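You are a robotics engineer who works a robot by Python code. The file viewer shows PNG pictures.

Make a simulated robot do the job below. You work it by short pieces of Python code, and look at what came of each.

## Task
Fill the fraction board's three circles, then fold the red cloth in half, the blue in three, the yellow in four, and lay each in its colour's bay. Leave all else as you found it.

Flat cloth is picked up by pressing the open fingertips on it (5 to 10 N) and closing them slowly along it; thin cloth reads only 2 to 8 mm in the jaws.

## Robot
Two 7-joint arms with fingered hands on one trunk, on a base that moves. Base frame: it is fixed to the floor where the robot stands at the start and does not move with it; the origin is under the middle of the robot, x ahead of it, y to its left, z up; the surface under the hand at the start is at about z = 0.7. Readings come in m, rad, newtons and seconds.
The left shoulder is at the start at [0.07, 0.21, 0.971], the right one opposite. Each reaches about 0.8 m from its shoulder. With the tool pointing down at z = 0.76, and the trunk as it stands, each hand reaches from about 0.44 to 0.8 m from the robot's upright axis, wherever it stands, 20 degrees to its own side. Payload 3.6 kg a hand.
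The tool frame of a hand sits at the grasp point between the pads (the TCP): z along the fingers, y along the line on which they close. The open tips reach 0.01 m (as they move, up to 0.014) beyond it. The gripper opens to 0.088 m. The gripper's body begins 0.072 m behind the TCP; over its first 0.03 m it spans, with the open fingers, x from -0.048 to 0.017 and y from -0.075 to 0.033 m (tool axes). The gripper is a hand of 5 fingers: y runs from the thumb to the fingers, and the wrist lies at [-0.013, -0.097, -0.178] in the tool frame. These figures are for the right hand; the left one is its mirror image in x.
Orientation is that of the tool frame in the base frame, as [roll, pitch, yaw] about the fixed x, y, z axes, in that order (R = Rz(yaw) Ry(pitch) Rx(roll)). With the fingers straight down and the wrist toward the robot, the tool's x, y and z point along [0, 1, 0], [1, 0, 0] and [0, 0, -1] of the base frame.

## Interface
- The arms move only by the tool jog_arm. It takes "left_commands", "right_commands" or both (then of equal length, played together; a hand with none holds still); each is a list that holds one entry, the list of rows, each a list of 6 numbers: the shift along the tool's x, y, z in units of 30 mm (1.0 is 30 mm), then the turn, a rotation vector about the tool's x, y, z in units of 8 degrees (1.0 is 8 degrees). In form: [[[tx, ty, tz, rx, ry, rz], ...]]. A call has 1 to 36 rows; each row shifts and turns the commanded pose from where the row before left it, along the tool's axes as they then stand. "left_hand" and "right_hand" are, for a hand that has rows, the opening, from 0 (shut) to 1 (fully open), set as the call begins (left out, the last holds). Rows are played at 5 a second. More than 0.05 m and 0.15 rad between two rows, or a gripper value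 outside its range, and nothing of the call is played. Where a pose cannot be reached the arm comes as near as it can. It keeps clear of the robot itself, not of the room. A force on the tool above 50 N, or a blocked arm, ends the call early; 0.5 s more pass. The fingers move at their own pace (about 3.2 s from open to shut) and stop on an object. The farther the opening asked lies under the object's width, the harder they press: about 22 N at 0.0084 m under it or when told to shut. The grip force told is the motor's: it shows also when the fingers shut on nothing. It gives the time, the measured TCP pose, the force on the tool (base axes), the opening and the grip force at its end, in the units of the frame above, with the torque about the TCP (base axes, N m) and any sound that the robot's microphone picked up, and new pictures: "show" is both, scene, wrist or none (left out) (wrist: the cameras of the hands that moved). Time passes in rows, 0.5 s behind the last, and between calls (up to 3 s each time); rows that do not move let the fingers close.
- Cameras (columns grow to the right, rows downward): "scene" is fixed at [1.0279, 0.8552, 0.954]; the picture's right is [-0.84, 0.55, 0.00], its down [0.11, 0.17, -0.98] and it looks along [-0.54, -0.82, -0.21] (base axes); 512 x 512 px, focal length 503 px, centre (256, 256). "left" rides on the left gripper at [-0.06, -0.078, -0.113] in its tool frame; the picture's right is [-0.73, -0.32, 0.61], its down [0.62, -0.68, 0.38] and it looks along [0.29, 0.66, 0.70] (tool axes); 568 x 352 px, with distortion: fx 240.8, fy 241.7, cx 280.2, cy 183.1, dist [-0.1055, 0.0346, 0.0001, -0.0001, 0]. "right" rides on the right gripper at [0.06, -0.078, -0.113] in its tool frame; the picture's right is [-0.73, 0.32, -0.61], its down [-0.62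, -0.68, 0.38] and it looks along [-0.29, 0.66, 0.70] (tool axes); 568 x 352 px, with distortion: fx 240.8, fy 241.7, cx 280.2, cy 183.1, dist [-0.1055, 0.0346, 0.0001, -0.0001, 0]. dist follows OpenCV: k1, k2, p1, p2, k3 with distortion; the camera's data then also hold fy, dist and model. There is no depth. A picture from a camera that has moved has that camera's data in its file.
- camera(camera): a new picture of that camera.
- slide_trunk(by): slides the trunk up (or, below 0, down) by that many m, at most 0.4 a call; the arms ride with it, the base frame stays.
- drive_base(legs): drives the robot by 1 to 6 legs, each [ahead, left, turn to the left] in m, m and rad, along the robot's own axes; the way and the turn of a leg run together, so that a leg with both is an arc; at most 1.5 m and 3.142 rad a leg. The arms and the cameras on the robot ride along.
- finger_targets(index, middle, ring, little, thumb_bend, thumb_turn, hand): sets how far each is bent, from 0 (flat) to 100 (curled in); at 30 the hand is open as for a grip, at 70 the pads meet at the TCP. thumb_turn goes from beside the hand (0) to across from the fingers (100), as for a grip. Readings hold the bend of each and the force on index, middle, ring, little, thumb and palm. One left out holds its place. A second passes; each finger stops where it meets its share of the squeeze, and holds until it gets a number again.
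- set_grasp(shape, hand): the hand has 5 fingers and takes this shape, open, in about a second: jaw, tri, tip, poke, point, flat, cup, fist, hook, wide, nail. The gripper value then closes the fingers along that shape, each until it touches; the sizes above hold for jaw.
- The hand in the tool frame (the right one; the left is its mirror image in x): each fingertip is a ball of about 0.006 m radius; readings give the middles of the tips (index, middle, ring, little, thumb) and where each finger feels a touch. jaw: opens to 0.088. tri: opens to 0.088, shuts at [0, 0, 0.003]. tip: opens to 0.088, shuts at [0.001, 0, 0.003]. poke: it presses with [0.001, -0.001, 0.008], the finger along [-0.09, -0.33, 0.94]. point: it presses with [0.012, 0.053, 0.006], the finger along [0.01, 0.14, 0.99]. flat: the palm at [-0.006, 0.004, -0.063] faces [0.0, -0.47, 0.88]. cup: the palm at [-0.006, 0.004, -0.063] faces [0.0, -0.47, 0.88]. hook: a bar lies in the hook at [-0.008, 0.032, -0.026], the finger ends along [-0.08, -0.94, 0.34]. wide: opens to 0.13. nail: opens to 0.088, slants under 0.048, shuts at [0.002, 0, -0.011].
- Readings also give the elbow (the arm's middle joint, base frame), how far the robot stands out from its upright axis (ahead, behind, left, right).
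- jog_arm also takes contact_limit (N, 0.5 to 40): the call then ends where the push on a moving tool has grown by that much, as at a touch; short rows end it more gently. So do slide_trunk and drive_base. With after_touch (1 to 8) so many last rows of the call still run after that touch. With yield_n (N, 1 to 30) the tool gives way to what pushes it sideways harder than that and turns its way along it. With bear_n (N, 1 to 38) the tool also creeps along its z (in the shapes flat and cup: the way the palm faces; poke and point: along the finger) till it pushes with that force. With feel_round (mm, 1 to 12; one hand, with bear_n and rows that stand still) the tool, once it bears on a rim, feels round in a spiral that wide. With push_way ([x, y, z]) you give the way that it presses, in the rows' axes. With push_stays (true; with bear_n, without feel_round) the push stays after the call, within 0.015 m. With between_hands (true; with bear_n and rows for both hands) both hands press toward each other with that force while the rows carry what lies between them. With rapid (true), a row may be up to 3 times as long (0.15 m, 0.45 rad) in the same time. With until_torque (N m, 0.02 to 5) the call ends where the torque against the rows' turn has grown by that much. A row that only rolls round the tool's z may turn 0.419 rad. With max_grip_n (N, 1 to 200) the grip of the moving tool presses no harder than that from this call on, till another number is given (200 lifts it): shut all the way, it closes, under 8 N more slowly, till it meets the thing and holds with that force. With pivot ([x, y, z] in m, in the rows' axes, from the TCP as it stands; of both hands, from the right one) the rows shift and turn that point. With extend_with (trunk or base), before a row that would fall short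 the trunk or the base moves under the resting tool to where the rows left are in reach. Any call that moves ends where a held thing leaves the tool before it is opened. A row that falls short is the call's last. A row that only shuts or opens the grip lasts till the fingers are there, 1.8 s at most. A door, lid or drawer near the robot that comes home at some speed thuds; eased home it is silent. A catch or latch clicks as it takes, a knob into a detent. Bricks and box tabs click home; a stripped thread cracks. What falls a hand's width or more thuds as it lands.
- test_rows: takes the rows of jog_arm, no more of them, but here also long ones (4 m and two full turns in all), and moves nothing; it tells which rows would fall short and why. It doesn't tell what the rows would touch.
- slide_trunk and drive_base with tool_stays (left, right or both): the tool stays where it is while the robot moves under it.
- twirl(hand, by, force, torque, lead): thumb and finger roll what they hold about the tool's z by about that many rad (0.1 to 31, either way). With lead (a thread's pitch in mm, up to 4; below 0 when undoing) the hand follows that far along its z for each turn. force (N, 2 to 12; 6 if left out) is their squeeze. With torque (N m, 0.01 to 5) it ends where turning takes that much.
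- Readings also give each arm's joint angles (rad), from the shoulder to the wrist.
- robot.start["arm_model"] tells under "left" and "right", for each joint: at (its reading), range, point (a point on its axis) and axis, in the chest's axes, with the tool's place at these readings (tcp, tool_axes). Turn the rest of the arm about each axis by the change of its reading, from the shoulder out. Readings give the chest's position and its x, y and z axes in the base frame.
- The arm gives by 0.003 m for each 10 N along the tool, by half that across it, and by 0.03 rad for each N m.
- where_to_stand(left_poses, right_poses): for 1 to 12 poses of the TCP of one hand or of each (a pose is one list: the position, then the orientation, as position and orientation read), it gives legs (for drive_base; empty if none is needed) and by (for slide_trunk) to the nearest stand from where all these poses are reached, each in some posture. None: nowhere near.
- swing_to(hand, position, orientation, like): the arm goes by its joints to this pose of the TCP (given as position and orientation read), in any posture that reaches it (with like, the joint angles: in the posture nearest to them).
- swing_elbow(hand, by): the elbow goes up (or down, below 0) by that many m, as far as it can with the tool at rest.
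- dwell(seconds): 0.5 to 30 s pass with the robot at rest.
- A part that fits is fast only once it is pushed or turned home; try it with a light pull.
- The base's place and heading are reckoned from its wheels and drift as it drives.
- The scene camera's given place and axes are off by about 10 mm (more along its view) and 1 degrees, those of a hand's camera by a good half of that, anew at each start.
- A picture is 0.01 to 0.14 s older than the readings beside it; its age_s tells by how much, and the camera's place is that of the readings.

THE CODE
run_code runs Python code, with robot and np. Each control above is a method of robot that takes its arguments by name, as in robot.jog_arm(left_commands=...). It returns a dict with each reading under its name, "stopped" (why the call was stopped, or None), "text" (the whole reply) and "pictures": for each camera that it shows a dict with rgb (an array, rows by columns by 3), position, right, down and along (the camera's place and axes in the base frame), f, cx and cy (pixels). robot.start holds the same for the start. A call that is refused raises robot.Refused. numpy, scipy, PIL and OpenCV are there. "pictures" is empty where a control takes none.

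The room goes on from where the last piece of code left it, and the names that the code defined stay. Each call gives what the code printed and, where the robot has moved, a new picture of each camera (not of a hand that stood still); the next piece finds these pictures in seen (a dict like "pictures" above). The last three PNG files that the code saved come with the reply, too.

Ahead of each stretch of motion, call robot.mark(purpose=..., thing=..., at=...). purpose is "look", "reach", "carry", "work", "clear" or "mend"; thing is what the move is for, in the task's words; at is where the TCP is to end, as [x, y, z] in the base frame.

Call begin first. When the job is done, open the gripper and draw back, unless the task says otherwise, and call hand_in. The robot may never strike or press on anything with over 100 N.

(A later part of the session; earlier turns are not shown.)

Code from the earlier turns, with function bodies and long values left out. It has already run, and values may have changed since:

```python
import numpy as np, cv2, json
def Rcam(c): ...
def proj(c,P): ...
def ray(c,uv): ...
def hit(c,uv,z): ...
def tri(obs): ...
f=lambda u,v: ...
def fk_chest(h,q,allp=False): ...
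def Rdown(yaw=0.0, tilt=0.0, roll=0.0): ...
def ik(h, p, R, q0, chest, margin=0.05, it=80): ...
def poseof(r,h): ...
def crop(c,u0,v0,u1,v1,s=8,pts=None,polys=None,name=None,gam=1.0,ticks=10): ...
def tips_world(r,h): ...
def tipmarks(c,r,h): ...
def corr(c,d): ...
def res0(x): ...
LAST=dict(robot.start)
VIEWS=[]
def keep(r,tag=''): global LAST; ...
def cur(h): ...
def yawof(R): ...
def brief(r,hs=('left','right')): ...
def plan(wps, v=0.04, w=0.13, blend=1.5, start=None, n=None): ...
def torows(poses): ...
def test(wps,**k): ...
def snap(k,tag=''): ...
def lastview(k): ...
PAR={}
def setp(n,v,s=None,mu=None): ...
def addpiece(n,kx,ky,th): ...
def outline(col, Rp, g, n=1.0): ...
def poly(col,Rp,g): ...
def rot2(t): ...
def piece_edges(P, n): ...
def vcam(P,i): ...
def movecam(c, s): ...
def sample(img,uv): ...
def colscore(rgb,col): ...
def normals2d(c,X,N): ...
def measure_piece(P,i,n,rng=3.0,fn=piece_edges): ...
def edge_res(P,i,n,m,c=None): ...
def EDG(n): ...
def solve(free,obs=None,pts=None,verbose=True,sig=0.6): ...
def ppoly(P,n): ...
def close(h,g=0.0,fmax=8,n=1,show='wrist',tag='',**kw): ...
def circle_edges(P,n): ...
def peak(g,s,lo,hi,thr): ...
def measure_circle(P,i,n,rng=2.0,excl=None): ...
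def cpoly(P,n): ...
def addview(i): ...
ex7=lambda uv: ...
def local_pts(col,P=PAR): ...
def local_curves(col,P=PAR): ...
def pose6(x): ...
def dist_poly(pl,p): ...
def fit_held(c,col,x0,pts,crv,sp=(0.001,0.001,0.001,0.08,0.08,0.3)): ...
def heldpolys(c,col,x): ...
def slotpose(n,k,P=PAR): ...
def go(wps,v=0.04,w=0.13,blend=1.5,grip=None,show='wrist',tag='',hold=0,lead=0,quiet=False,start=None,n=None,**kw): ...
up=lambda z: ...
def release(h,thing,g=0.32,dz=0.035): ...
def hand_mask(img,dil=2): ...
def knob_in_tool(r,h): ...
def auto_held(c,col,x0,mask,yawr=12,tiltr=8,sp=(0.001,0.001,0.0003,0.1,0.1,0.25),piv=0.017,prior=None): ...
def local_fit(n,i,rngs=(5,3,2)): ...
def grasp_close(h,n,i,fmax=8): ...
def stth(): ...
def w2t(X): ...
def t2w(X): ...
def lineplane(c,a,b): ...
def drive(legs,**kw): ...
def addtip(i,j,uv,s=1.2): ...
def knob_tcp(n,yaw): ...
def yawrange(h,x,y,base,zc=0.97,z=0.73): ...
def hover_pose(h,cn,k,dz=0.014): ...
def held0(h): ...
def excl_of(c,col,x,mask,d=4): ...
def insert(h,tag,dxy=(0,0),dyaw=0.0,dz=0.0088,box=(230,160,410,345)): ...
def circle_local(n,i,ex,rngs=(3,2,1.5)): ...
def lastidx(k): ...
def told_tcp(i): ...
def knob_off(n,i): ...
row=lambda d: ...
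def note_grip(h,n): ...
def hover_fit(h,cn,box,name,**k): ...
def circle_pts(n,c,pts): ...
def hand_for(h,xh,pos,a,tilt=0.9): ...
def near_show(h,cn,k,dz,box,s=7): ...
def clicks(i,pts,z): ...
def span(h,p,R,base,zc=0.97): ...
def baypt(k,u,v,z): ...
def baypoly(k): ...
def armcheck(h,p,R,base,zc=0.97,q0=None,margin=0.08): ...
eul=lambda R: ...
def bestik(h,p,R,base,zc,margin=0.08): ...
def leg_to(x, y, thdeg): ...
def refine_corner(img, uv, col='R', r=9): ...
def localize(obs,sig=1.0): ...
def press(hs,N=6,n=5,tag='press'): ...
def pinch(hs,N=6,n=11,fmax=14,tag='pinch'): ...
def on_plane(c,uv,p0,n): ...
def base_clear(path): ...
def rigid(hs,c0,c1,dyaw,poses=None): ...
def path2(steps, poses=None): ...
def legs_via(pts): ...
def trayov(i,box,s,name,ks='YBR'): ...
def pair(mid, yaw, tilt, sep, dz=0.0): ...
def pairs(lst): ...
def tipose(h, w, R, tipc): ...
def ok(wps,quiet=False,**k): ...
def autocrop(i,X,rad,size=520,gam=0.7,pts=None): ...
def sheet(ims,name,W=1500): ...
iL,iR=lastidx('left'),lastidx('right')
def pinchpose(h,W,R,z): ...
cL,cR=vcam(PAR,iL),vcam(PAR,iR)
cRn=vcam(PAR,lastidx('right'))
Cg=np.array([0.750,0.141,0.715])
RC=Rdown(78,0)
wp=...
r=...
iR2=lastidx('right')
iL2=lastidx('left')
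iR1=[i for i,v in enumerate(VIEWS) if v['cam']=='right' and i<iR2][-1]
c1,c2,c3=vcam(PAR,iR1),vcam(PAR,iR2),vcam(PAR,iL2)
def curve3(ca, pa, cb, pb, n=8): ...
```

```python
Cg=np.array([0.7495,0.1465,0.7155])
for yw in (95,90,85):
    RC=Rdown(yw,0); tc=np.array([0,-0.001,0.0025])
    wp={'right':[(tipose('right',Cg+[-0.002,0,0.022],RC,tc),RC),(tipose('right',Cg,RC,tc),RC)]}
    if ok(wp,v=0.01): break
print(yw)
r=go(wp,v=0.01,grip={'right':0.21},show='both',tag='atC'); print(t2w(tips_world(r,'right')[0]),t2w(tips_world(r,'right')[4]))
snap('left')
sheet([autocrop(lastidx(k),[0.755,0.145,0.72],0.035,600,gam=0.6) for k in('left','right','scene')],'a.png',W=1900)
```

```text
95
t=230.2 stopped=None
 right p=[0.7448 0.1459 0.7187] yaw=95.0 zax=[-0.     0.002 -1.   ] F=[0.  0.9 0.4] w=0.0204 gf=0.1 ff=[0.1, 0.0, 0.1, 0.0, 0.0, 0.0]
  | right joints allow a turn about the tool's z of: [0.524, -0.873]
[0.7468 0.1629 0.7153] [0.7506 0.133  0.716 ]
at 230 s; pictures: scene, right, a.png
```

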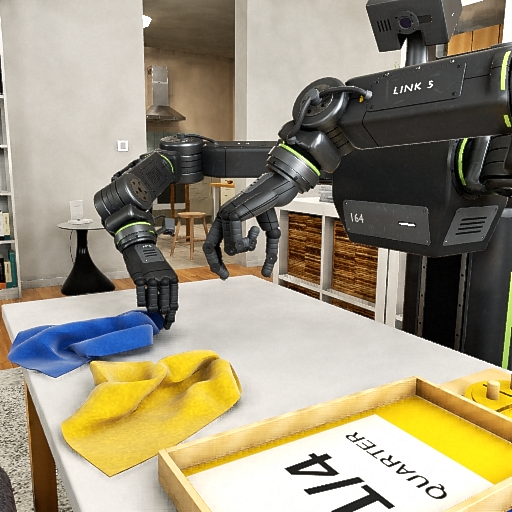

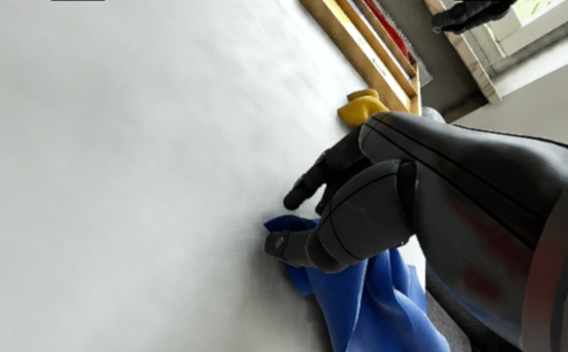

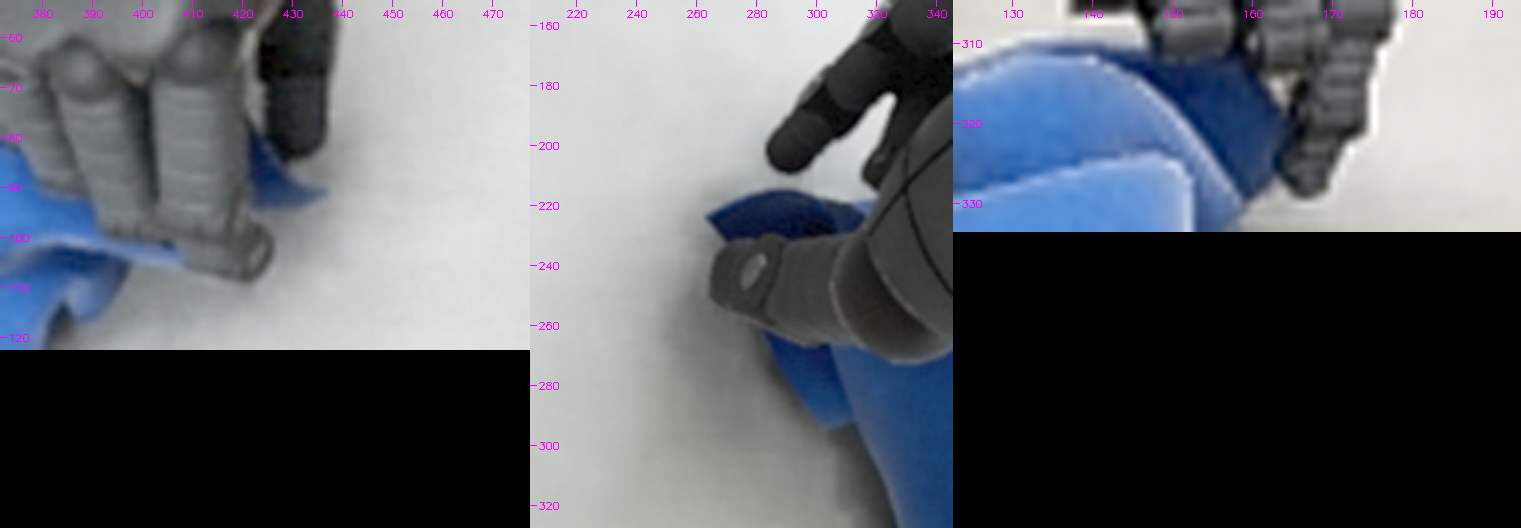

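```python
p,R=cur('right')
r=go({'right':[(p+[0.003,0.001,-0.0005],R)]},v=0.002,blend=1.0,hold=5,grip={'right':0.0},max_grip_n=12,show='wrist',tag='nipC'); print(r['right_fingertips'])
im1=crop(vcam(PAR,lastidx('right')),230,170,370,310,5,gam=0.6)
p,R=cur('right'); robot.mark(purpose='work',thing='blue cloth',at=list(p+up(0.05)))
r=go({'right':[(p+[0.003,0,0.05],Rdown(88,0))]},v=0.01,show='both',tag='liftC'); print(r['right_fingertips'])
snap('left')
sheet([im1,crop(vcam(PAR,lastidx('right')),230,170,370,310,5,gam=0.6),autocrop(lastidx('scene'),[0.77,0.145,0.74],0.06,700,gam=0.6),autocrop(lastidx('left'),[0.77,0.145,0.74],0.06,600,gam=0.6)],'a.png',W=1500)
```

```text
t=233.2 stopped=None
 right p=[0.7476 0.1469 0.7182] yaw=95.0 zax=[-0.     0.002 -1.   ] F=[ 0.3  1.3 -0.3] w=0.0000 gf=11.8 ff=[0.0, 0.0, 0.0, 0.1, 0.0, 0.0]
  | right joints allow a turn about the tool's z of: [0.524, -0.873]
[[0.0021, 0.0037, 0.0046], [-0.0074, -0.002, -0.0488], [-0.0203, -0.004, -0.0554], [-0.0305, -0.0054, -0.0592], [-0.0009, -0.0033, 0.0031]]
t=235.1 stopped=None
 right p=[0.7506 0.1464 0.7675] yaw=88.0 zax=[-0.003  0.004 -1.   ] F=[ 0.   0.3 -0.8] w=0.0000 gf=11.5 ff=[0.0, 0.0, 0.0, 0.0, 0.0, 0.0]
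  | right joints allow a turn about the tool's z of: [0.524, -0.873]
[[0.0021, 0.0037, 0.0046], [-0.0074, -0.002, -0.0488], [-0.0209, -0.0034, -0.0552], [-0.0311, -0.0046, -0.0596], [-0.0009, -0.0033, 0.0031]]
at 235 s; pictures: scene, right, a.png
```

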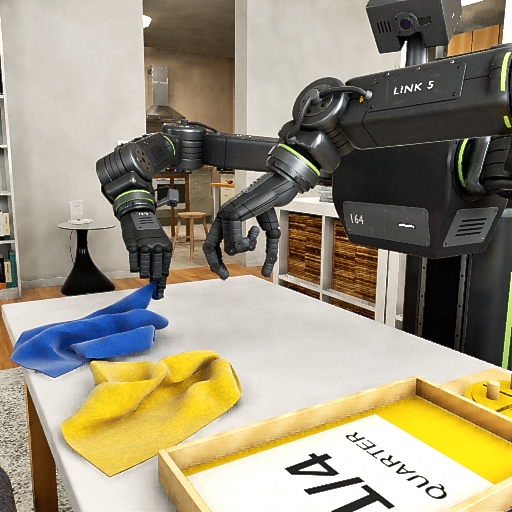

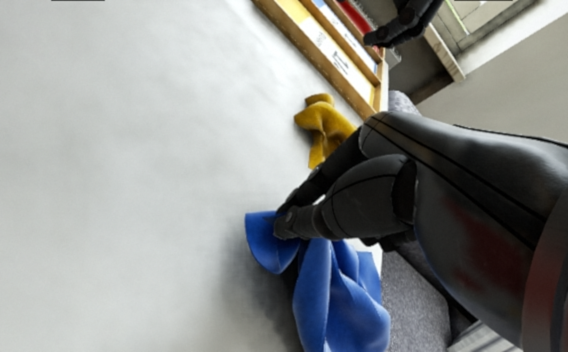

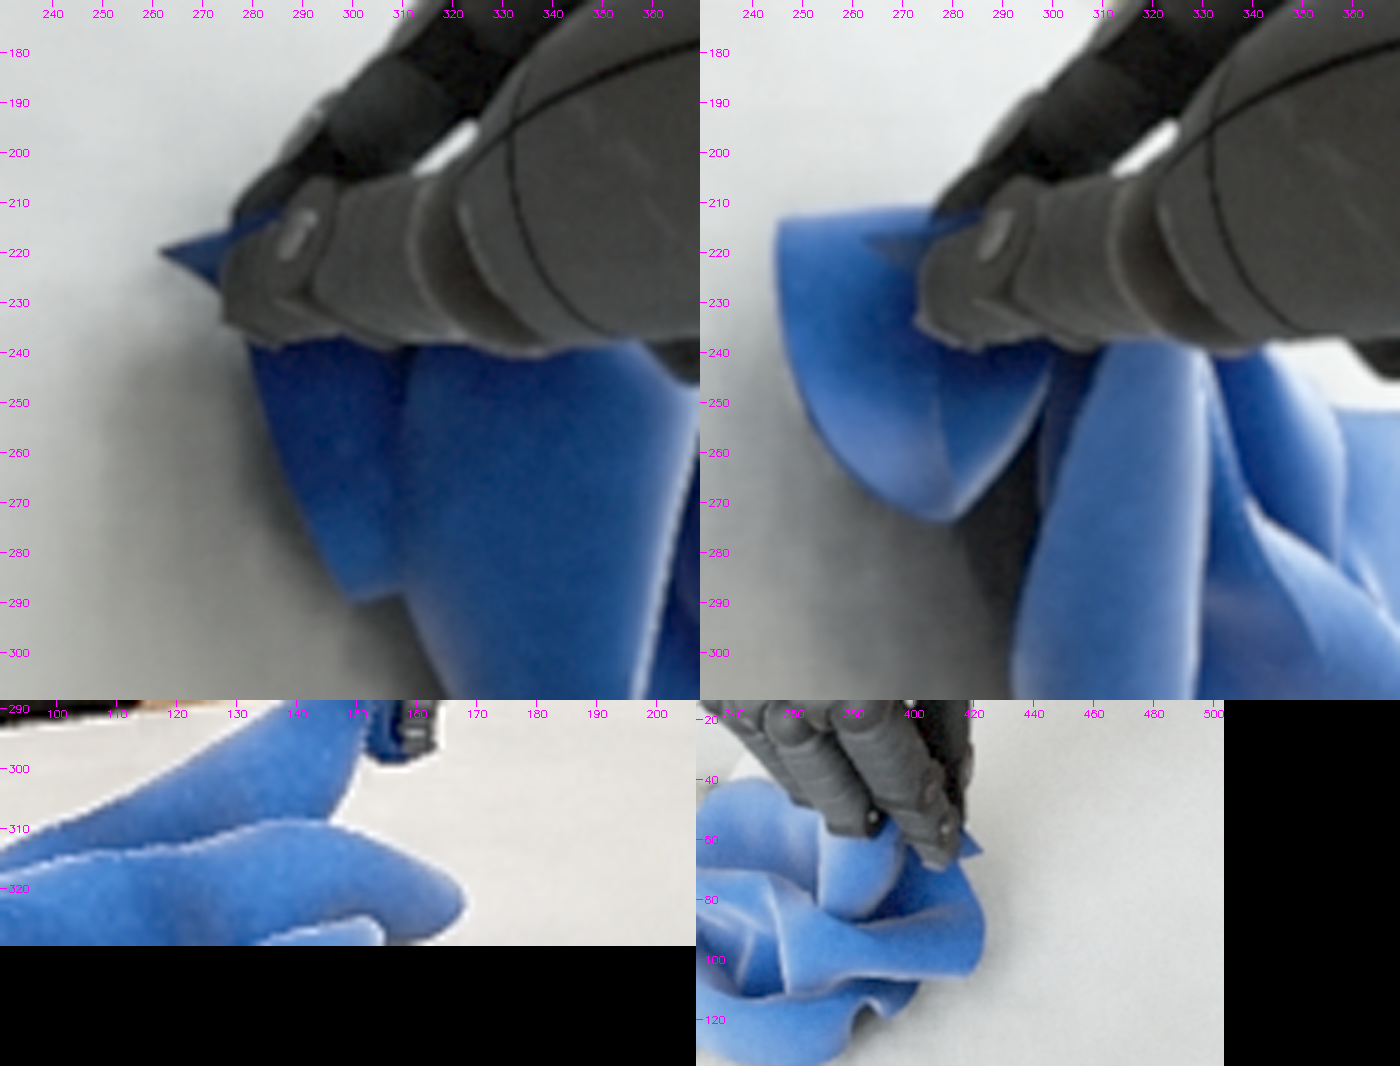

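```python
wp={'right':[(w2t([0.78,0.14,0.88]),Rdown(70,0)),(w2t([0.78,0.13,1.00]),Rdown(50,10)),(w2t([0.77,0.12,1.085]),Rdown(35,15))],
    'left':[(w2t([0.72,0.35,0.835]),Rdown(-25,5)),(w2t([0.72,0.35,0.84]),Rdown(-25,15)),(w2t([0.72,0.35,0.85]),Rdown(-25,25))]}
robot.mark(purpose='work',thing='blue cloth',at=list(wp['right'][-1][0]))
if ok(wp,v=0.022):
    r=go(wp,v=0.022,show='both',tag='hang',hold=2)
```

```text
t=239.2 stopped=None
 right p=[0.7651 0.1182 1.0856] yaw=35.0 zax=[ 0.213  0.143 -0.966] F=[-0.7  1.  -1.8] w=0.0000 gf=12.4 ff=[0.1, 0.0, 0.1, 0.1, 0.0, 0.0]
 left p=[0.7154 0.348  0.8507] yaw=-24.9 zax=[ 0.384 -0.181 -0.905] F=[ 0.6 -0.2 -0.4] w=0.0385 gf=0.1 ff=[0.1, 0.0, 0.0, 0.0, 0.0, 0.1]
  | left joints allow a turn about the tool's z of: [0.524, -0.524]
  | right joints allow a turn about the tool's z of: [1.745, -1.047]
at 239 s; pictures: scene, right, left
```

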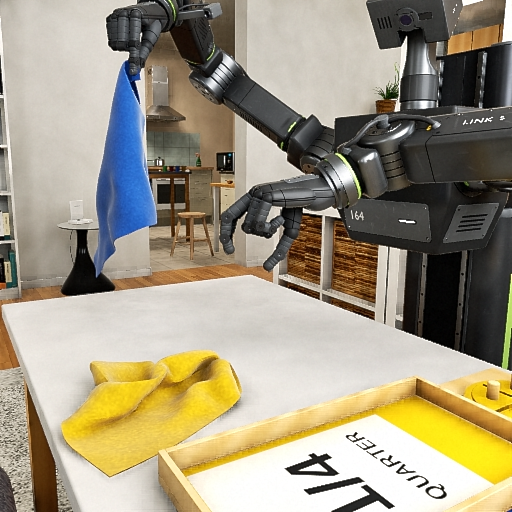

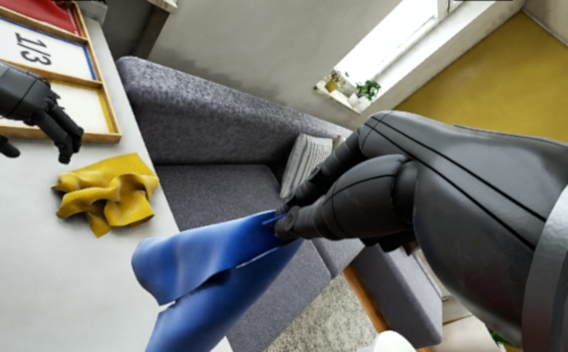

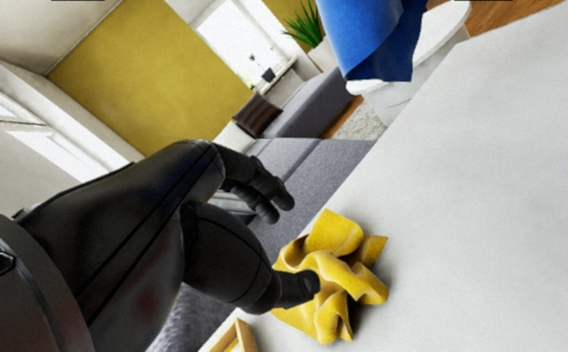

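```python
for k in('scene','left','right'): snap(k)
cS,cL,cR=[vcam(PAR,lastidx(k)) for k in('scene','left','right')]
sheet([crop(cS,80,40,180,290,4,gam=0.7),crop(cL,300,0,440,100,7,gam=0.5)],'a.png',W=1500)
crop(cR,110,190,320,352,5,gam=0.5,name='b.png');
```

```text
at 241 s; pictures: a.png, b.png
```

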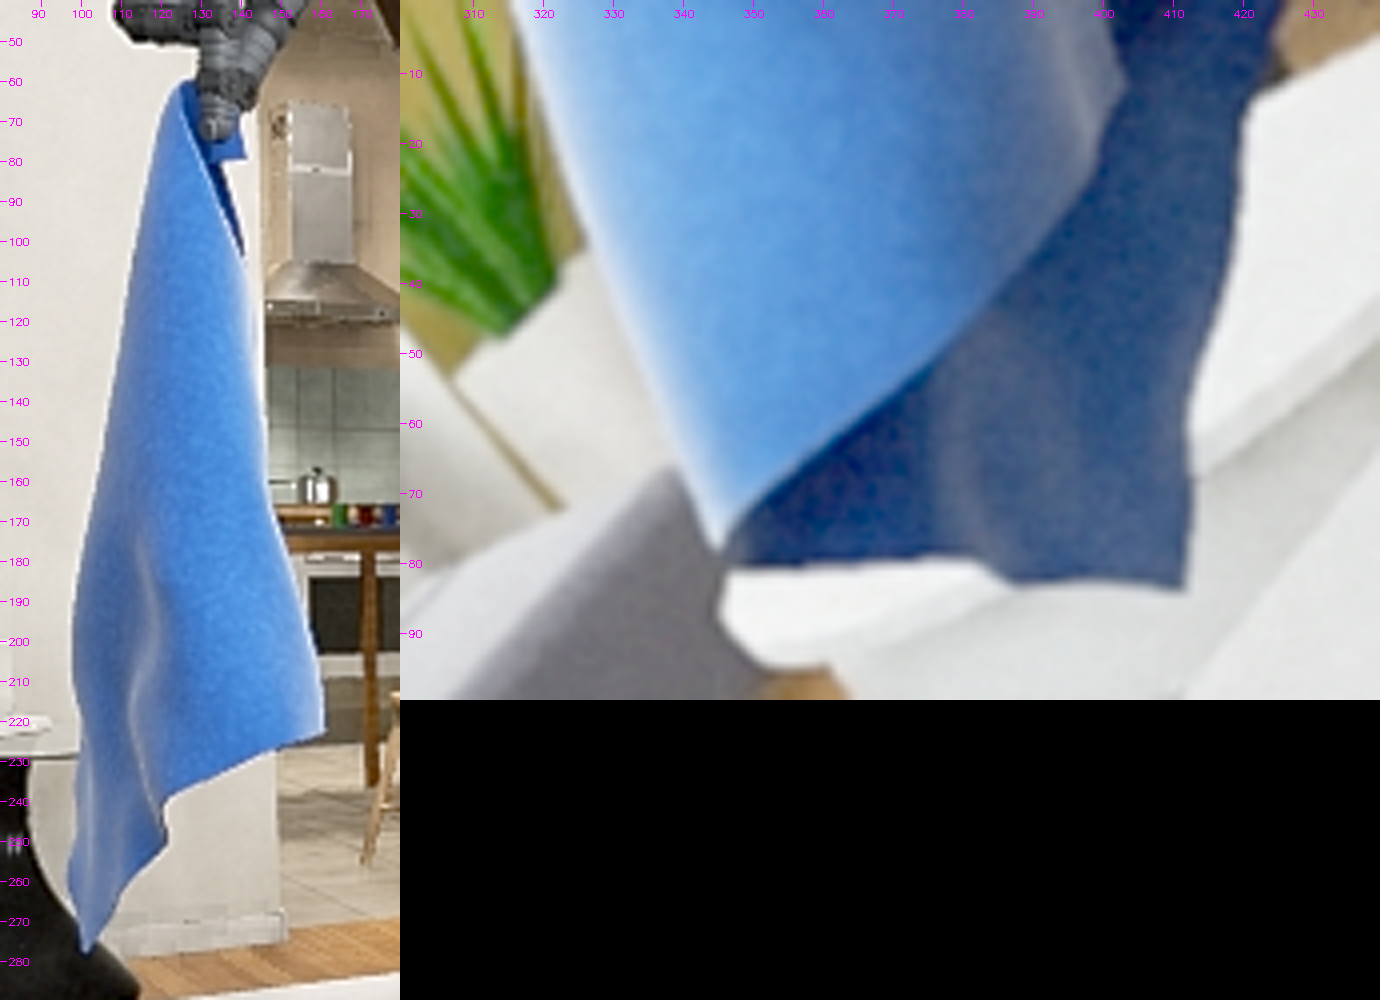

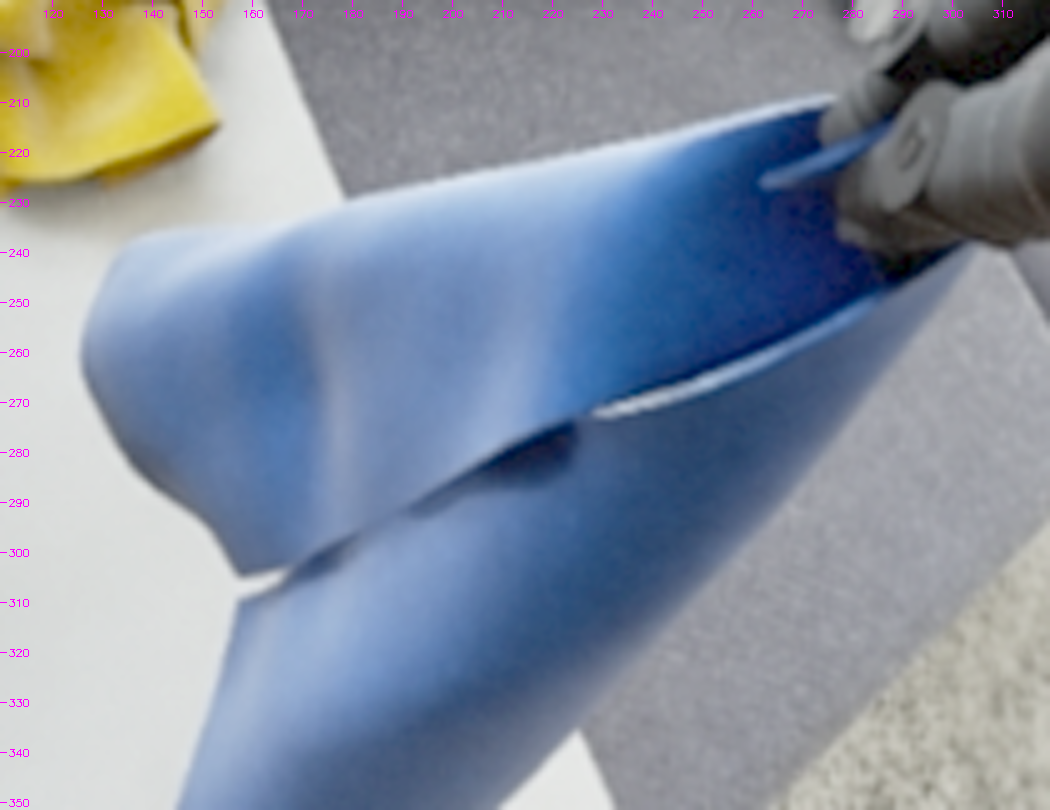

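```python
apex=t2w(cur('right')[0]); print('pinch',apex)
print('A',*tri([(cS,(101,277.5)),(cL,(411.5,84))]))
def onsphere(c,uv,ctr,r):
    d=ray(c,uv)[0]; o=np.asarray(c['position']); b=d@(o-ctr); q=b*b-((o-ctr)@(o-ctr)-r*r); return o+d*(-b+np.sqrt(max(q,0)))
ctr=apex+[0.01,-0.005,0.015]
for uv,r_ in (((157,304.5),0.235),((150,293),0.236),((135,282),0.24),((126,262),0.246),((135,238),0.26),((157,310),0.235),((151,330),0.237),((145,351),0.242),((190,292),0.17),((222,273),0.1)):
    X=onsphere(cR,uv,ctr,r_); print(uv,X,'scene',proj(cS,X).round(0),'left',proj(cL,X).round(0))
for a,b in (((121,240),(345,78)),((161,223),(398,25)),((141,230),(380,45))):
    print(a,b,*tri([(cS,a),(cL,b)]))
```

```text
pinch [0.7698 0.1207 1.0856]
A [0.8286 0.1081 0.7871] [array([-0.1, -0.1]), array([0.1, 0.1])]
(157, 304.5) [0.7791 0.1261 0.8658] scene [136. 224.] left [404.  22.]
(150, 293) [0.7769 0.1412 0.866 ] scene [141. 225.] left [397.  31.]
(135, 282) [0.7668 0.1596 0.865 ] scene [152. 227.] left [395.  40.]
(126, 262) [0.7656 0.185  0.865 ] scene [160. 228.] left [380.  58.]
(135, 238) [0.7876 0.2123 0.8593] scene [152. 236.] left [350.  90.]
(157, 310) [0.7769 0.1207 0.8657] scene [136. 224.] left [409.  18.]
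(151, 330) [0.7637 0.1049 0.8644] scene [141. 223.] left [430.   2.]
(145, 351) [0.7521 0.0897 0.8616] scene [144. 223.] left [453. -13.]
(190, 292) [0.7853 0.1185 0.9307] scene [129. 180.] left [366. -42.]
(222, 273) [0.7773 0.1169 1.0006] scene [132. 131.] left [ 325. -148.]
(121, 240) (345, 78) [0.8224 0.1855 0.8565] [array([-0.7, -2.8]), array([1.9, 3. ])]
(161, 223) (398, 25) [0.7547 0.1615 0.8729] [array([-0.4, -2.2]), array([2. , 3.5])]
(141, 230) (380, 45) [0.7843 0.1595 0.8641] [array([-0.5, -2.1]), array([1.7, 2.8])]
at 241 s; pictures: none, as the robot has not moved
```

```python
W=[([0.76,0.17,1.05],0,10),([0.745,0.21,1.005],-35,5),([0.745,0.12,0.985],-40,5),([0.745,0.04,0.93],-40,5),([0.745,-0.01,0.885],-40,5)]
wp={'right':[(w2t(p),Rdown(y,t)) for p,y,t in W],
    'left':[(w2t([0.70,0.37,0.86]),Rdown(-28,15)),(w2t([0.68,0.38,0.865]),Rdown(-32,8)),(w2t([0.67,0.36,0.865]),Rdown(-35,5)),(w2t([0.665,0.33,0.865]),Rdown(-35,5)),(w2t([0.66,0.31,0.865]),Rdown(-35,5))]}
print(ok(wp,v=0.018), len(plan(wp,v=0.018)['left']))
```

```text
True 27
at 241 s; pictures: scene
```

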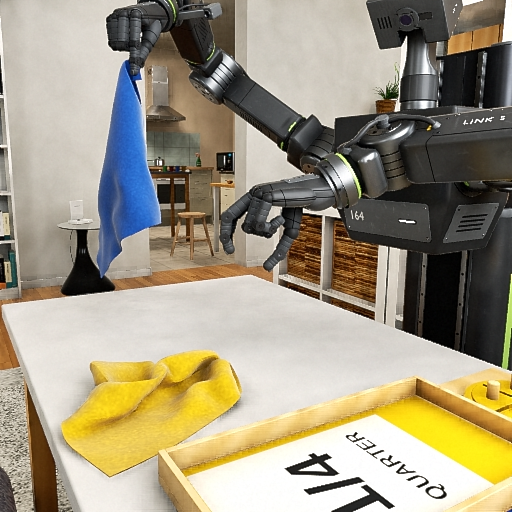

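```python
robot.mark(purpose='work',thing='blue cloth',at=list(wp['right'][-1][0]))
r=go(wp,v=0.016,show='both',tag='trail')
cS,cL,cR=[vcam(PAR,lastidx(k)) for k in('scene','left','right')]
crop(cS,60,150,280,370,4,gam=0.7,name='a.png');
```

```text
t=247.5 stopped=None
 right p=[ 0.7404 -0.0109  0.8851] yaw=-39.8 zax=[ 0.072 -0.051 -0.996] F=[-1.2  0.9 -0.3] w=0.0000 gf=11.7 ff=[0.1, 0.1, 0.0, 0.0, 0.1, 0.0]
 left p=[0.6561 0.3074 0.865 ] yaw=-35.0 zax=[ 0.072 -0.051 -0.996] F=[0.4 0.5 0.3] w=0.0385 gf=0.0 ff=[0.1, 0.0, 0.0, 0.0, 0.0, 0.1]
  | left joints allow a turn about the tool's z of: [2.269, -2.618]
  | right joints allow a turn about the tool's z of: [0.524, -2.618]
at 248 s; pictures: scene, right, left, a.png
```

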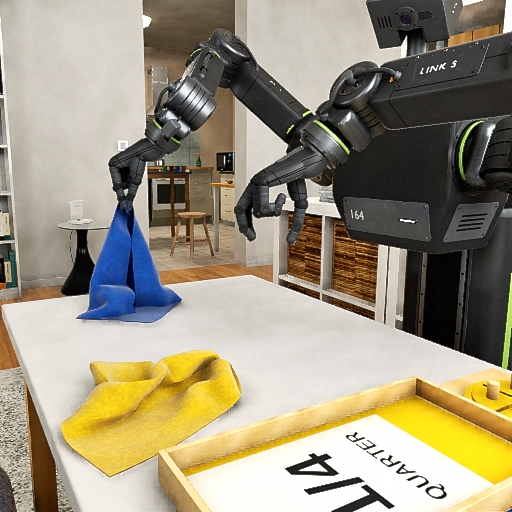

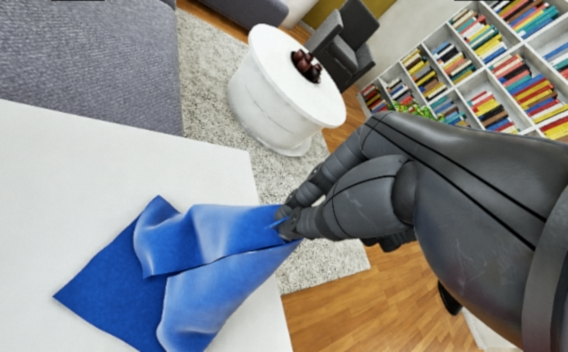

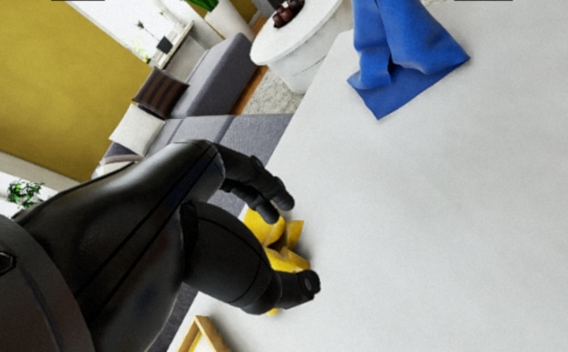

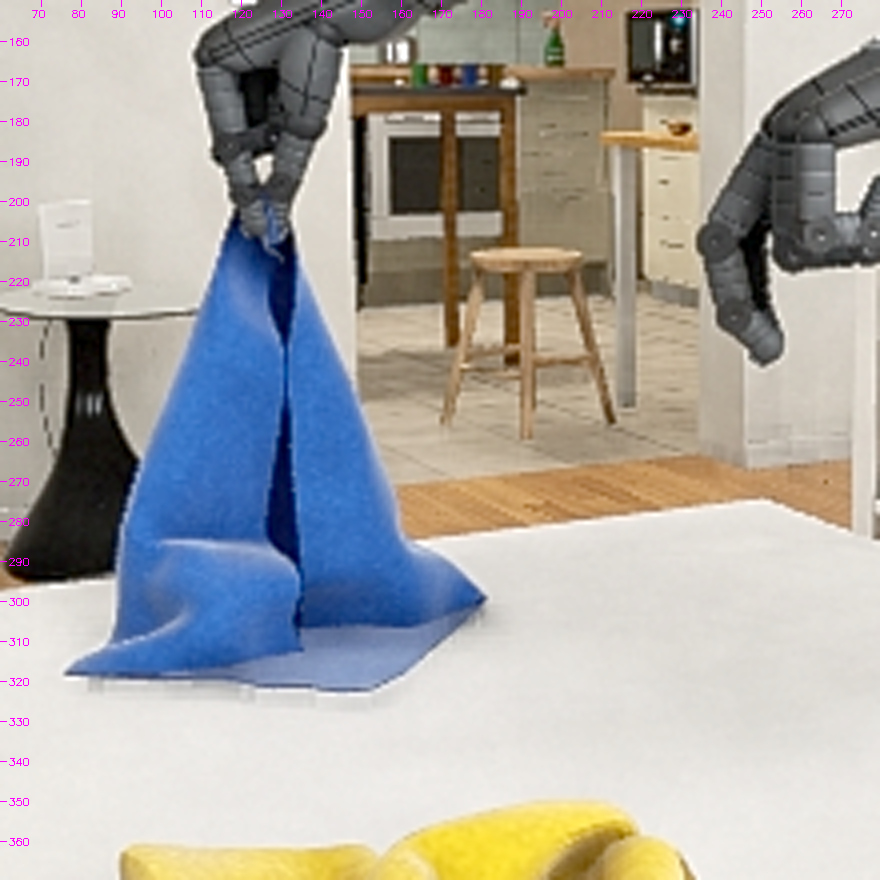

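```python
sheet([crop(cR,100,180,300,352,4,gam=0.6),crop(cL,335,0,480,130,5,gam=0.6),crop(cS,70,255,190,330,8,gam=0.6)],'a.png',W=1600)
for n,o in {'A':[(cS,(152,321.5)),(cL,(378,120.5)),(cR,(53,296))],'far corner':[(cS,(134.5,312)),(cL,(389,83)),(cR,(143.5,279))],'far fold':[(cS,(76,318)),(cL,(347,80)),(cR,(158.5,194.5))],'near fold':[(cS,(181,299.5)),(cL,(470.5,58))]}.items(): print(n,*tri(o))
```

```text
A [0.7471 0.1018 0.7025] [array([0.9, 0.8]), array([-0.4, -1.2]), array([-0.5, -0.6])]
far corner [0.7513 0.0316 0.7026] [array([ 0.6, -0.1]), array([ 1.4, -0.5]), array([-0.9, -2.8])]
far fold [0.8447 0.0087 0.7002] [array([-0.1,  0.2]), array([-0.2, -0.4]), array([-0.3,  0.4])]
near fold [0.6516 0.0041 0.7035] [array([0.5, 0.4]), array([-0.6, -0.7])]
at 248 s; pictures: a.png
```

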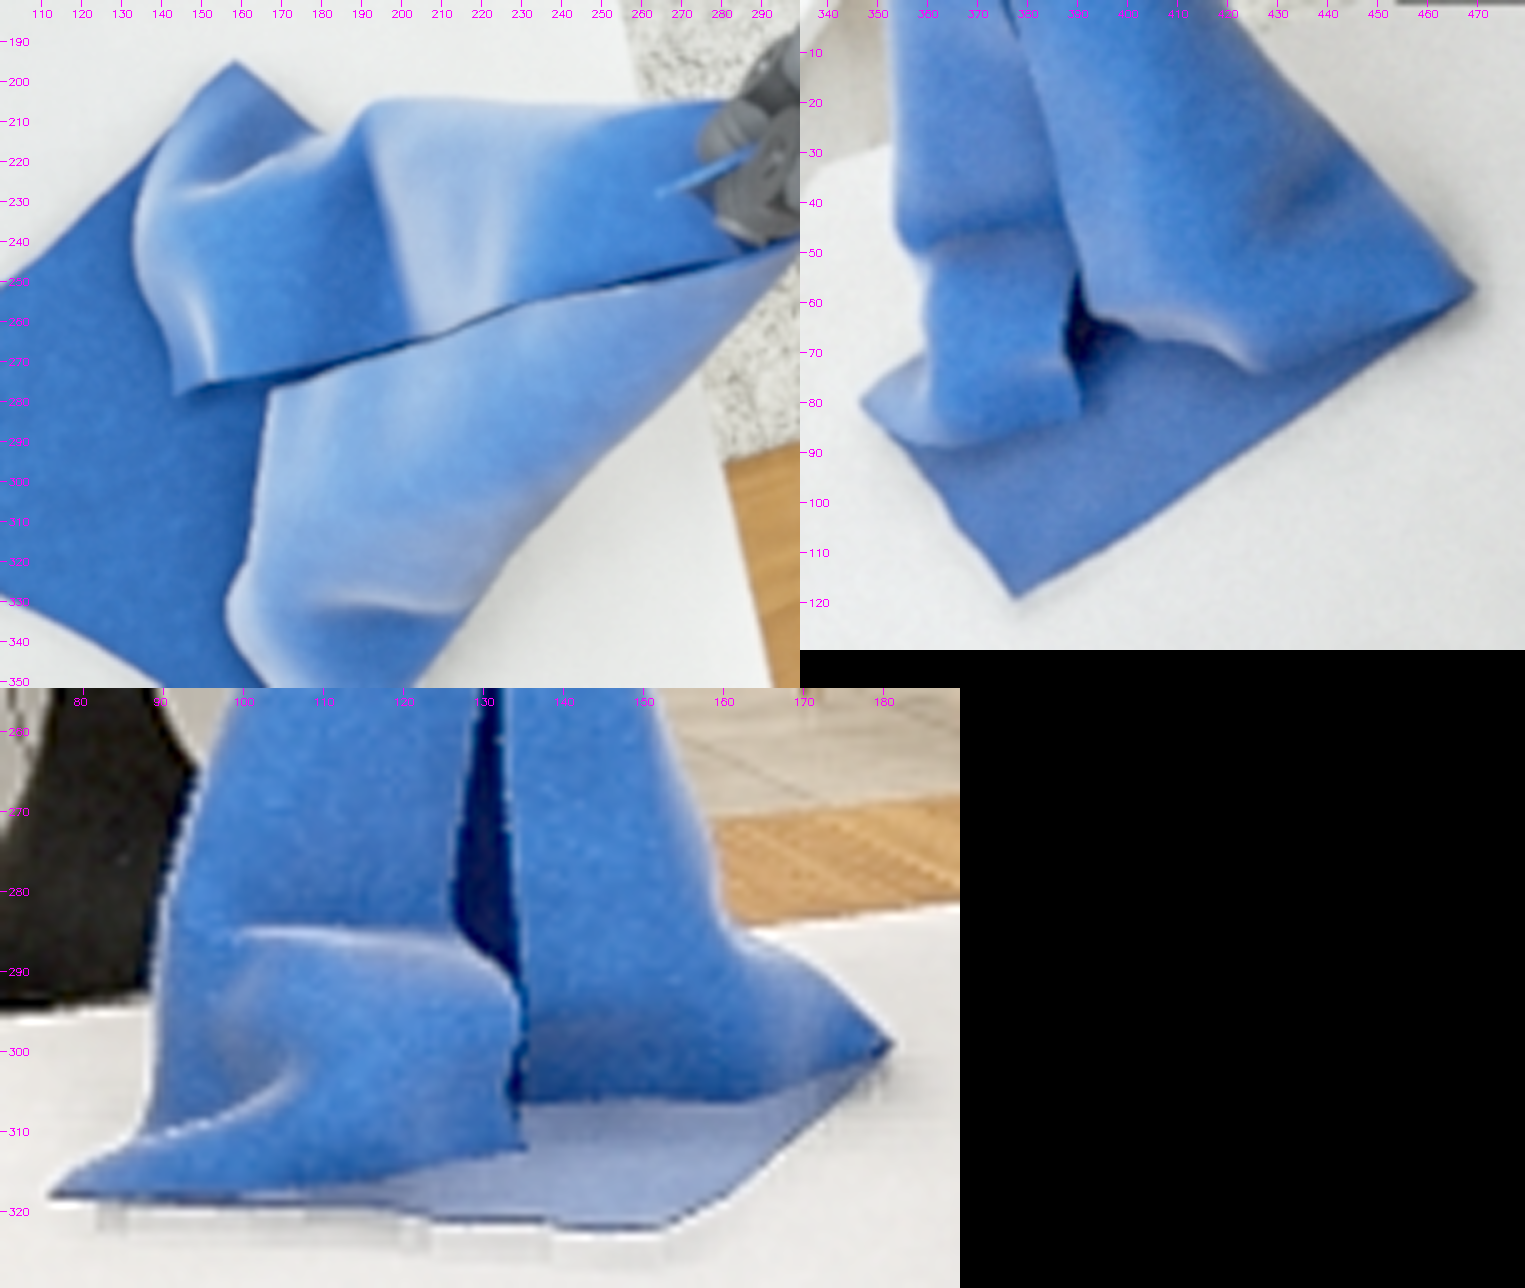

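```python
def dpoly(q,poly):
    poly=np.array(poly,float); a,b=poly[:-1],poly[1:]; d=b-a; t=np.clip(((q-a)*d).sum(1)/(d*d).sum(1),0,1); return np.linalg.norm(a+d*t[:,None]-q,axis=1).min()
def curveN(ca,pa,others,rng=(0.05,1.2)):
    out=[]
    for a in pa:
        d=ray(ca,a)[0]; ts=np.arange(*rng,0.0005); X=np.asarray(ca['position'])+ts[:,None]*d
        cost=np.zeros(len(ts))
        for c,poly in others:
            uv=proj(c,X); cost+=np.array([dpoly(q,poly) for q in uv])**2
        i=np.argmin(cost); out.append(np.r_[X[i],np.sqrt(cost[i])])
    return np.array(out)
eS=[(134.5,312),(133,304),(134.5,296),(132,290),(127,285),(126,280),(127,270),(128,260)]
eL=[(390.5,82.5),(387,72),(387.5,62),(389.5,53),(389,47),(386,40),(384,25),(378,8)]
eR=[(143.5,279),(153,275.5),(168,273),(185,269),(203,264),(230,255.5)]
print(curveN(cS,eS,[(cL,eL),(cR,eR)],(0.8,1.0)))
print(curveN(cR,eR,[(cL,eL),(cS,eS)],(0.15,0.4)))
print('near corner',*tri([(cS,(134,306)),(cR,(167.5,277)),(cL,(392,63))]))
print('roof back crease',*tri([(cS,(100,285.5)),(cR,(191,208)),(cL,(357,50))]))
print('near bulge',*tri([(cS,(164,306)),(cR,(156,331)),(cL,(426,74))]))
```

```text
[[ 0.751   0.0276  0.7014  2.2698]
 [ 0.7517  0.0233  0.7148  3.4232]
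 [ 0.7482  0.0223  0.7283  1.6952]
 [ 0.7475  0.0085  0.7359  1.2585]
 [ 0.7507 -0.0077  0.7419  3.8544]
 [ 0.751  -0.0114  0.7503  4.921 ]
 [ 0.7482 -0.0124  0.768   3.4875]
 [ 0.7462 -0.0111  0.786   3.2378]]
[[ 0.7485  0.0309  0.7022  2.7962]
 [ 0.7468  0.0282  0.7295  2.0552]
 [ 0.7464  0.0157  0.7344  1.9616]
 [ 0.7471  0.0005  0.7391  2.531 ]
 [ 0.7442 -0.0036  0.7731  3.998 ]
 [ 0.7456 -0.023   0.789   7.9825]]
near corner [0.7476 0.0096 0.7128] [array([-1.4, -3.1]), array([ 0.2, -2.2]), array([3. , 3.6])]
roof back crease [ 0.8033 -0.0056  0.7491] [array([-2.8, -0.7]), array([-3.5,  3.9]), array([ 0.4, -1.5])]
near bulge [0.6977 0.0252 0.7046] [array([-1.2, -0.5]), array([-1.6,  0.4]), array([ 1.5, -0.1])]
at 248 s; pictures: none, as the robot has not moved
```

```python
Dg=np.array([0.7605,0.017,0.7335]); RD=Rdown(-14,48); tc=np.array([0,0,0.003])
robot.mark(purpose='reach',thing='blue cloth',at=list(w2t(Dg)))
wpa=[(w2t([0.68,0.14,0.80]),Rdown(-22,32)),(tipose('left',Dg+[-0.045,0.028,0.008],RD,tc),RD)]
wpb=[(tipose('left',Dg+[-0.02,0.003,0.001],RD,tc),RD),(tipose('left',Dg,RD,tc),RD)]
print(ok({'left':wpa+wpb}))
q,e,Wp=armcheck('left',wpb[-1][0],RD,(0.234,0.228,0.3),0.97,np.array(LAST['left_joint angles'])); print(q,e); print(Wp); print(LAST['left_elbow'],LAST['left_joint angles'])
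```

```text
NOT OK 11 left hand would fall short: row 7, 8, 9 (row 7: the arm would meet the robot's body; short by 0.004 m and 0.017 rad; another posture of the arm reaches the last pose; with extend_with the robot looks for a place from which the rows are in reach)
left fingertips at the last pose, as now bent (base frame): [[0.77, 0.003, 0.752], [0.773, 0.017, 0.752], [0.72, 0.045, 0.762], [0.718, 0.055, 0.765], [0.738, 0.019, 0.714]]
False
[ 1.5966 -0.3214 -2.2134  1.4162  0.1399 -1.3337  2.2039] 0.028403875672589
[[0.3008 0.3695 0.9705]
 [0.3004 0.4375 0.9706]
 [0.3878 0.4089 0.973 ]
 [0.585  0.32   0.961 ]
 [0.6058 0.2399 0.909 ]
 [0.5894 0.0817 0.791 ]
 [0.6415 0.0657 0.7837]]
[0.499, 0.666, 1.045] [1.953, 0.925, -1.73, 2.382, 1.23, -1.042, 1.002]
at 248 s; pictures: scene
```

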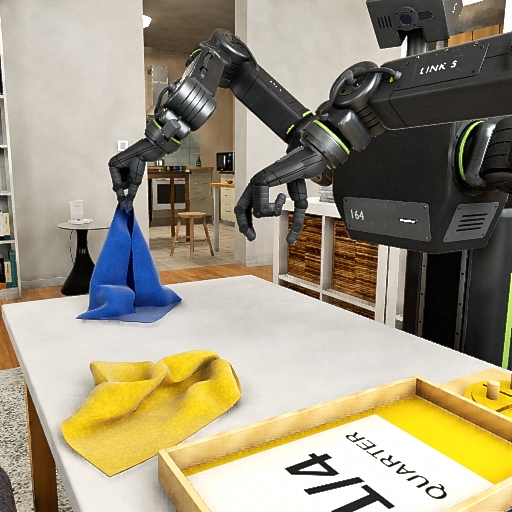

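```python
for yw,tl_,ro in [(-28,45,0),(-35,45,0),(-28,40,0),(-22,40,0),(-28,45,-15),(-20,45,-20)]:
    Rq=Rdown(yw,tl_,ro)
    wq={'left':[(w2t([0.68,0.14,0.80]),Rdown(yw-5,30,ro*0.6)),(tipose('left',Dg+[-0.045,0.028,0.008],Rq,tc),Rq),(tipose('left',Dg,Rq,tc),Rq)]}
    print((yw,tl_,ro),ok(wq,quiet=True),end=' | ')
    for base in [(0.234,0.228,0.3),(0.12,0.08,0),(0.10,0.0,0)]:
        q,e,Wp=bestik('left',wq['left'][-1][0],Rq,base,0.97); print(round(e,4),Wp[3].round(2),end=' ')
    print()
for base in [(0.12,0.08,0),(0.10,0.0,0),(0.12,0.08,-10)]:
    q,e,Wp=bestik('left',tipose('left',Dg,RD,tc),RD,base,0.97); print(base,q,e,Wp[3])
    q,e,Wp=bestik('right',*cur('right'),base,0.97); print('   right',q,e,Wp[3])
print([j['range'] for j in robot.start['arm_model']['left']['joints']] if 'joints' in robot.start['arm_model']['left'] else robot.start['arm_model']['left'].keys())
```

```text
(-28, 45, 0) True | 0.0002 [0.6  0.39 0.9 ] 0.0001 [0.47 0.37 0.88] 0.0 [0.42 0.35 0.87] 
(-35, 45, 0) True | 0.0 [0.6  0.41 0.89] 0.0 [0.46 0.38 0.86] 0.0 [0.41 0.35 0.85] 
(-28, 40, 0) True | 0.0001 [0.6  0.39 0.91] 0.0 [0.48 0.37 0.9 ] 0.0001 [0.43 0.35 0.89] 
(-22, 40, 0) True | 0.0 [0.6  0.37 0.92] 0.0 [0.48 0.35 0.91] 0.0002 [0.44 0.34 0.9 ] 
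(-28, 45, -15) True | 0.0001 [0.59 0.44 0.87] 0.0002 [0.44 0.39 0.83] 0.0 [0.4  0.35 0.83] 
(-20, 45, -20) True | 0.0002 [0.59 0.43 0.87] 0.0 [0.45 0.39 0.83] 0.0001 [0.4  0.35 0.82] 
(0.12, 0.08, 0) [ 1.3483  0.2299 -1.8928  1.5223 -0.2964 -1.1229  1.9463] 2.324244252275535e-06 [0.483  0.3322 0.8951]
   right [ 2.1679  0.1514 -2.2316  1.3722  1.543  -1.3337  1.8066] 6.178544721365613e-05 [ 0.4508 -0.1553  1.1284]
(0.1, 0.0, 0) [ 1.3107  0.4544 -1.824   1.5925 -0.3915 -0.9774  1.9396] 3.783129681243254e-05 [0.4441 0.3185 0.8903]
   right [ 2.1033 -0.1399 -2.2911  1.013   1.713  -1.3337  1.7112] 0.00011968253940795 [ 0.436  -0.1473  1.1069]
(0.12, 0.08, -10) [ 1.3719  0.4622 -1.9255  1.7    -0.2967 -1.2436  1.9731] 6.527661423024473e-05 [0.5173 0.3365 0.9049]
   right [ 2.0708 -0.0806 -2.1231  1.1213  1.5422 -1.3337  1.6731] 9.081638535318094e-06 [ 0.4277 -0.1391  1.103 ]
dict_keys(['at', 'range', 'point', 'axis', 'slides', 'tcp', 'tool_axes'])
at 248 s; pictures: scene
```

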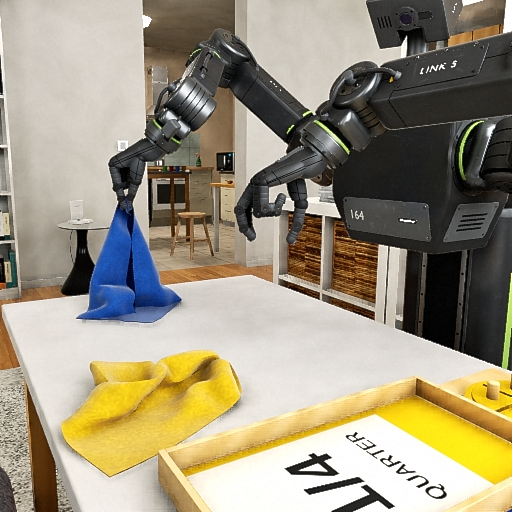

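```python
Dg=np.array([0.7605,0.013,0.7335]); RD=Rdown(-26,44)
wpa=[(w2t([0.68,0.15,0.80]),Rdown(-31,30)),(tipose('left',Dg+[-0.04,0.03,0.008],RD,tc),RD)]
wpb=[(tipose('left',Dg+[-0.02,0.0,0.001],RD,tc),RD),(tipose('left',Dg,RD,tc),RD)]
if ok({'left':wpa+wpb}):
    robot.mark(purpose='reach',thing='blue cloth',at=list(wpb[-1][0]))
    r=keep(robot.set_grasp(shape='tip',hand='left'))
    r=go({'left':wpa},v=[0.03,0.02],grip={'left':0.32},show='both',tag='preD'); print(r['left_elbow'],r['left_fingertips'])
    snap('right')
    cS,cL,cR=[vcam(PAR,lastidx(k)) for k in('scene','left','right')]
    E=curveN(cS,eS[:1],[(cL,eL)],(0.8,0.81)) if False else np.array([[0.749,0.030,0.702],[0.75,0.026,0.715],[0.747,0.025,0.729],[0.747,0.010,0.735],[0.748,-0.004,0.741],Dg])
    sheet([crop(cL,220,120,440,330,4,gam=0.6,pts=proj(cL,E)),crop(cS,70,240,230,335,5,gam=0.6,pts=proj(cS,E)),crop(cR,90,190,260,352,4,gam=0.6,pts=proj(cR,E))],'a.png',W=1700)
```

```text
t=251.8 stopped=None
 left p=[0.713  0.0409 0.7427] yaw=-26.2 zax=[ 0.619 -0.307 -0.723] F=[-0.3  0.2  0. ] w=0.0296 gf=0.1 ff=[0.0, 0.0, 0.0, 0.1, 0.1, 0.1]
  | left joints allow a turn about the tool's z of: [2.443, -0.524]
[0.591, 0.422, 0.858] [[-0.0006, 0.0203, 0.0024], [0.0069, -0.0041, -0.0386], [0.0212, -0.0057, -0.0469], [0.0316, -0.0074, -0.0525], [0.0003, -0.02, 0.0032]]
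at 252 s; pictures: scene, left, a.png
```

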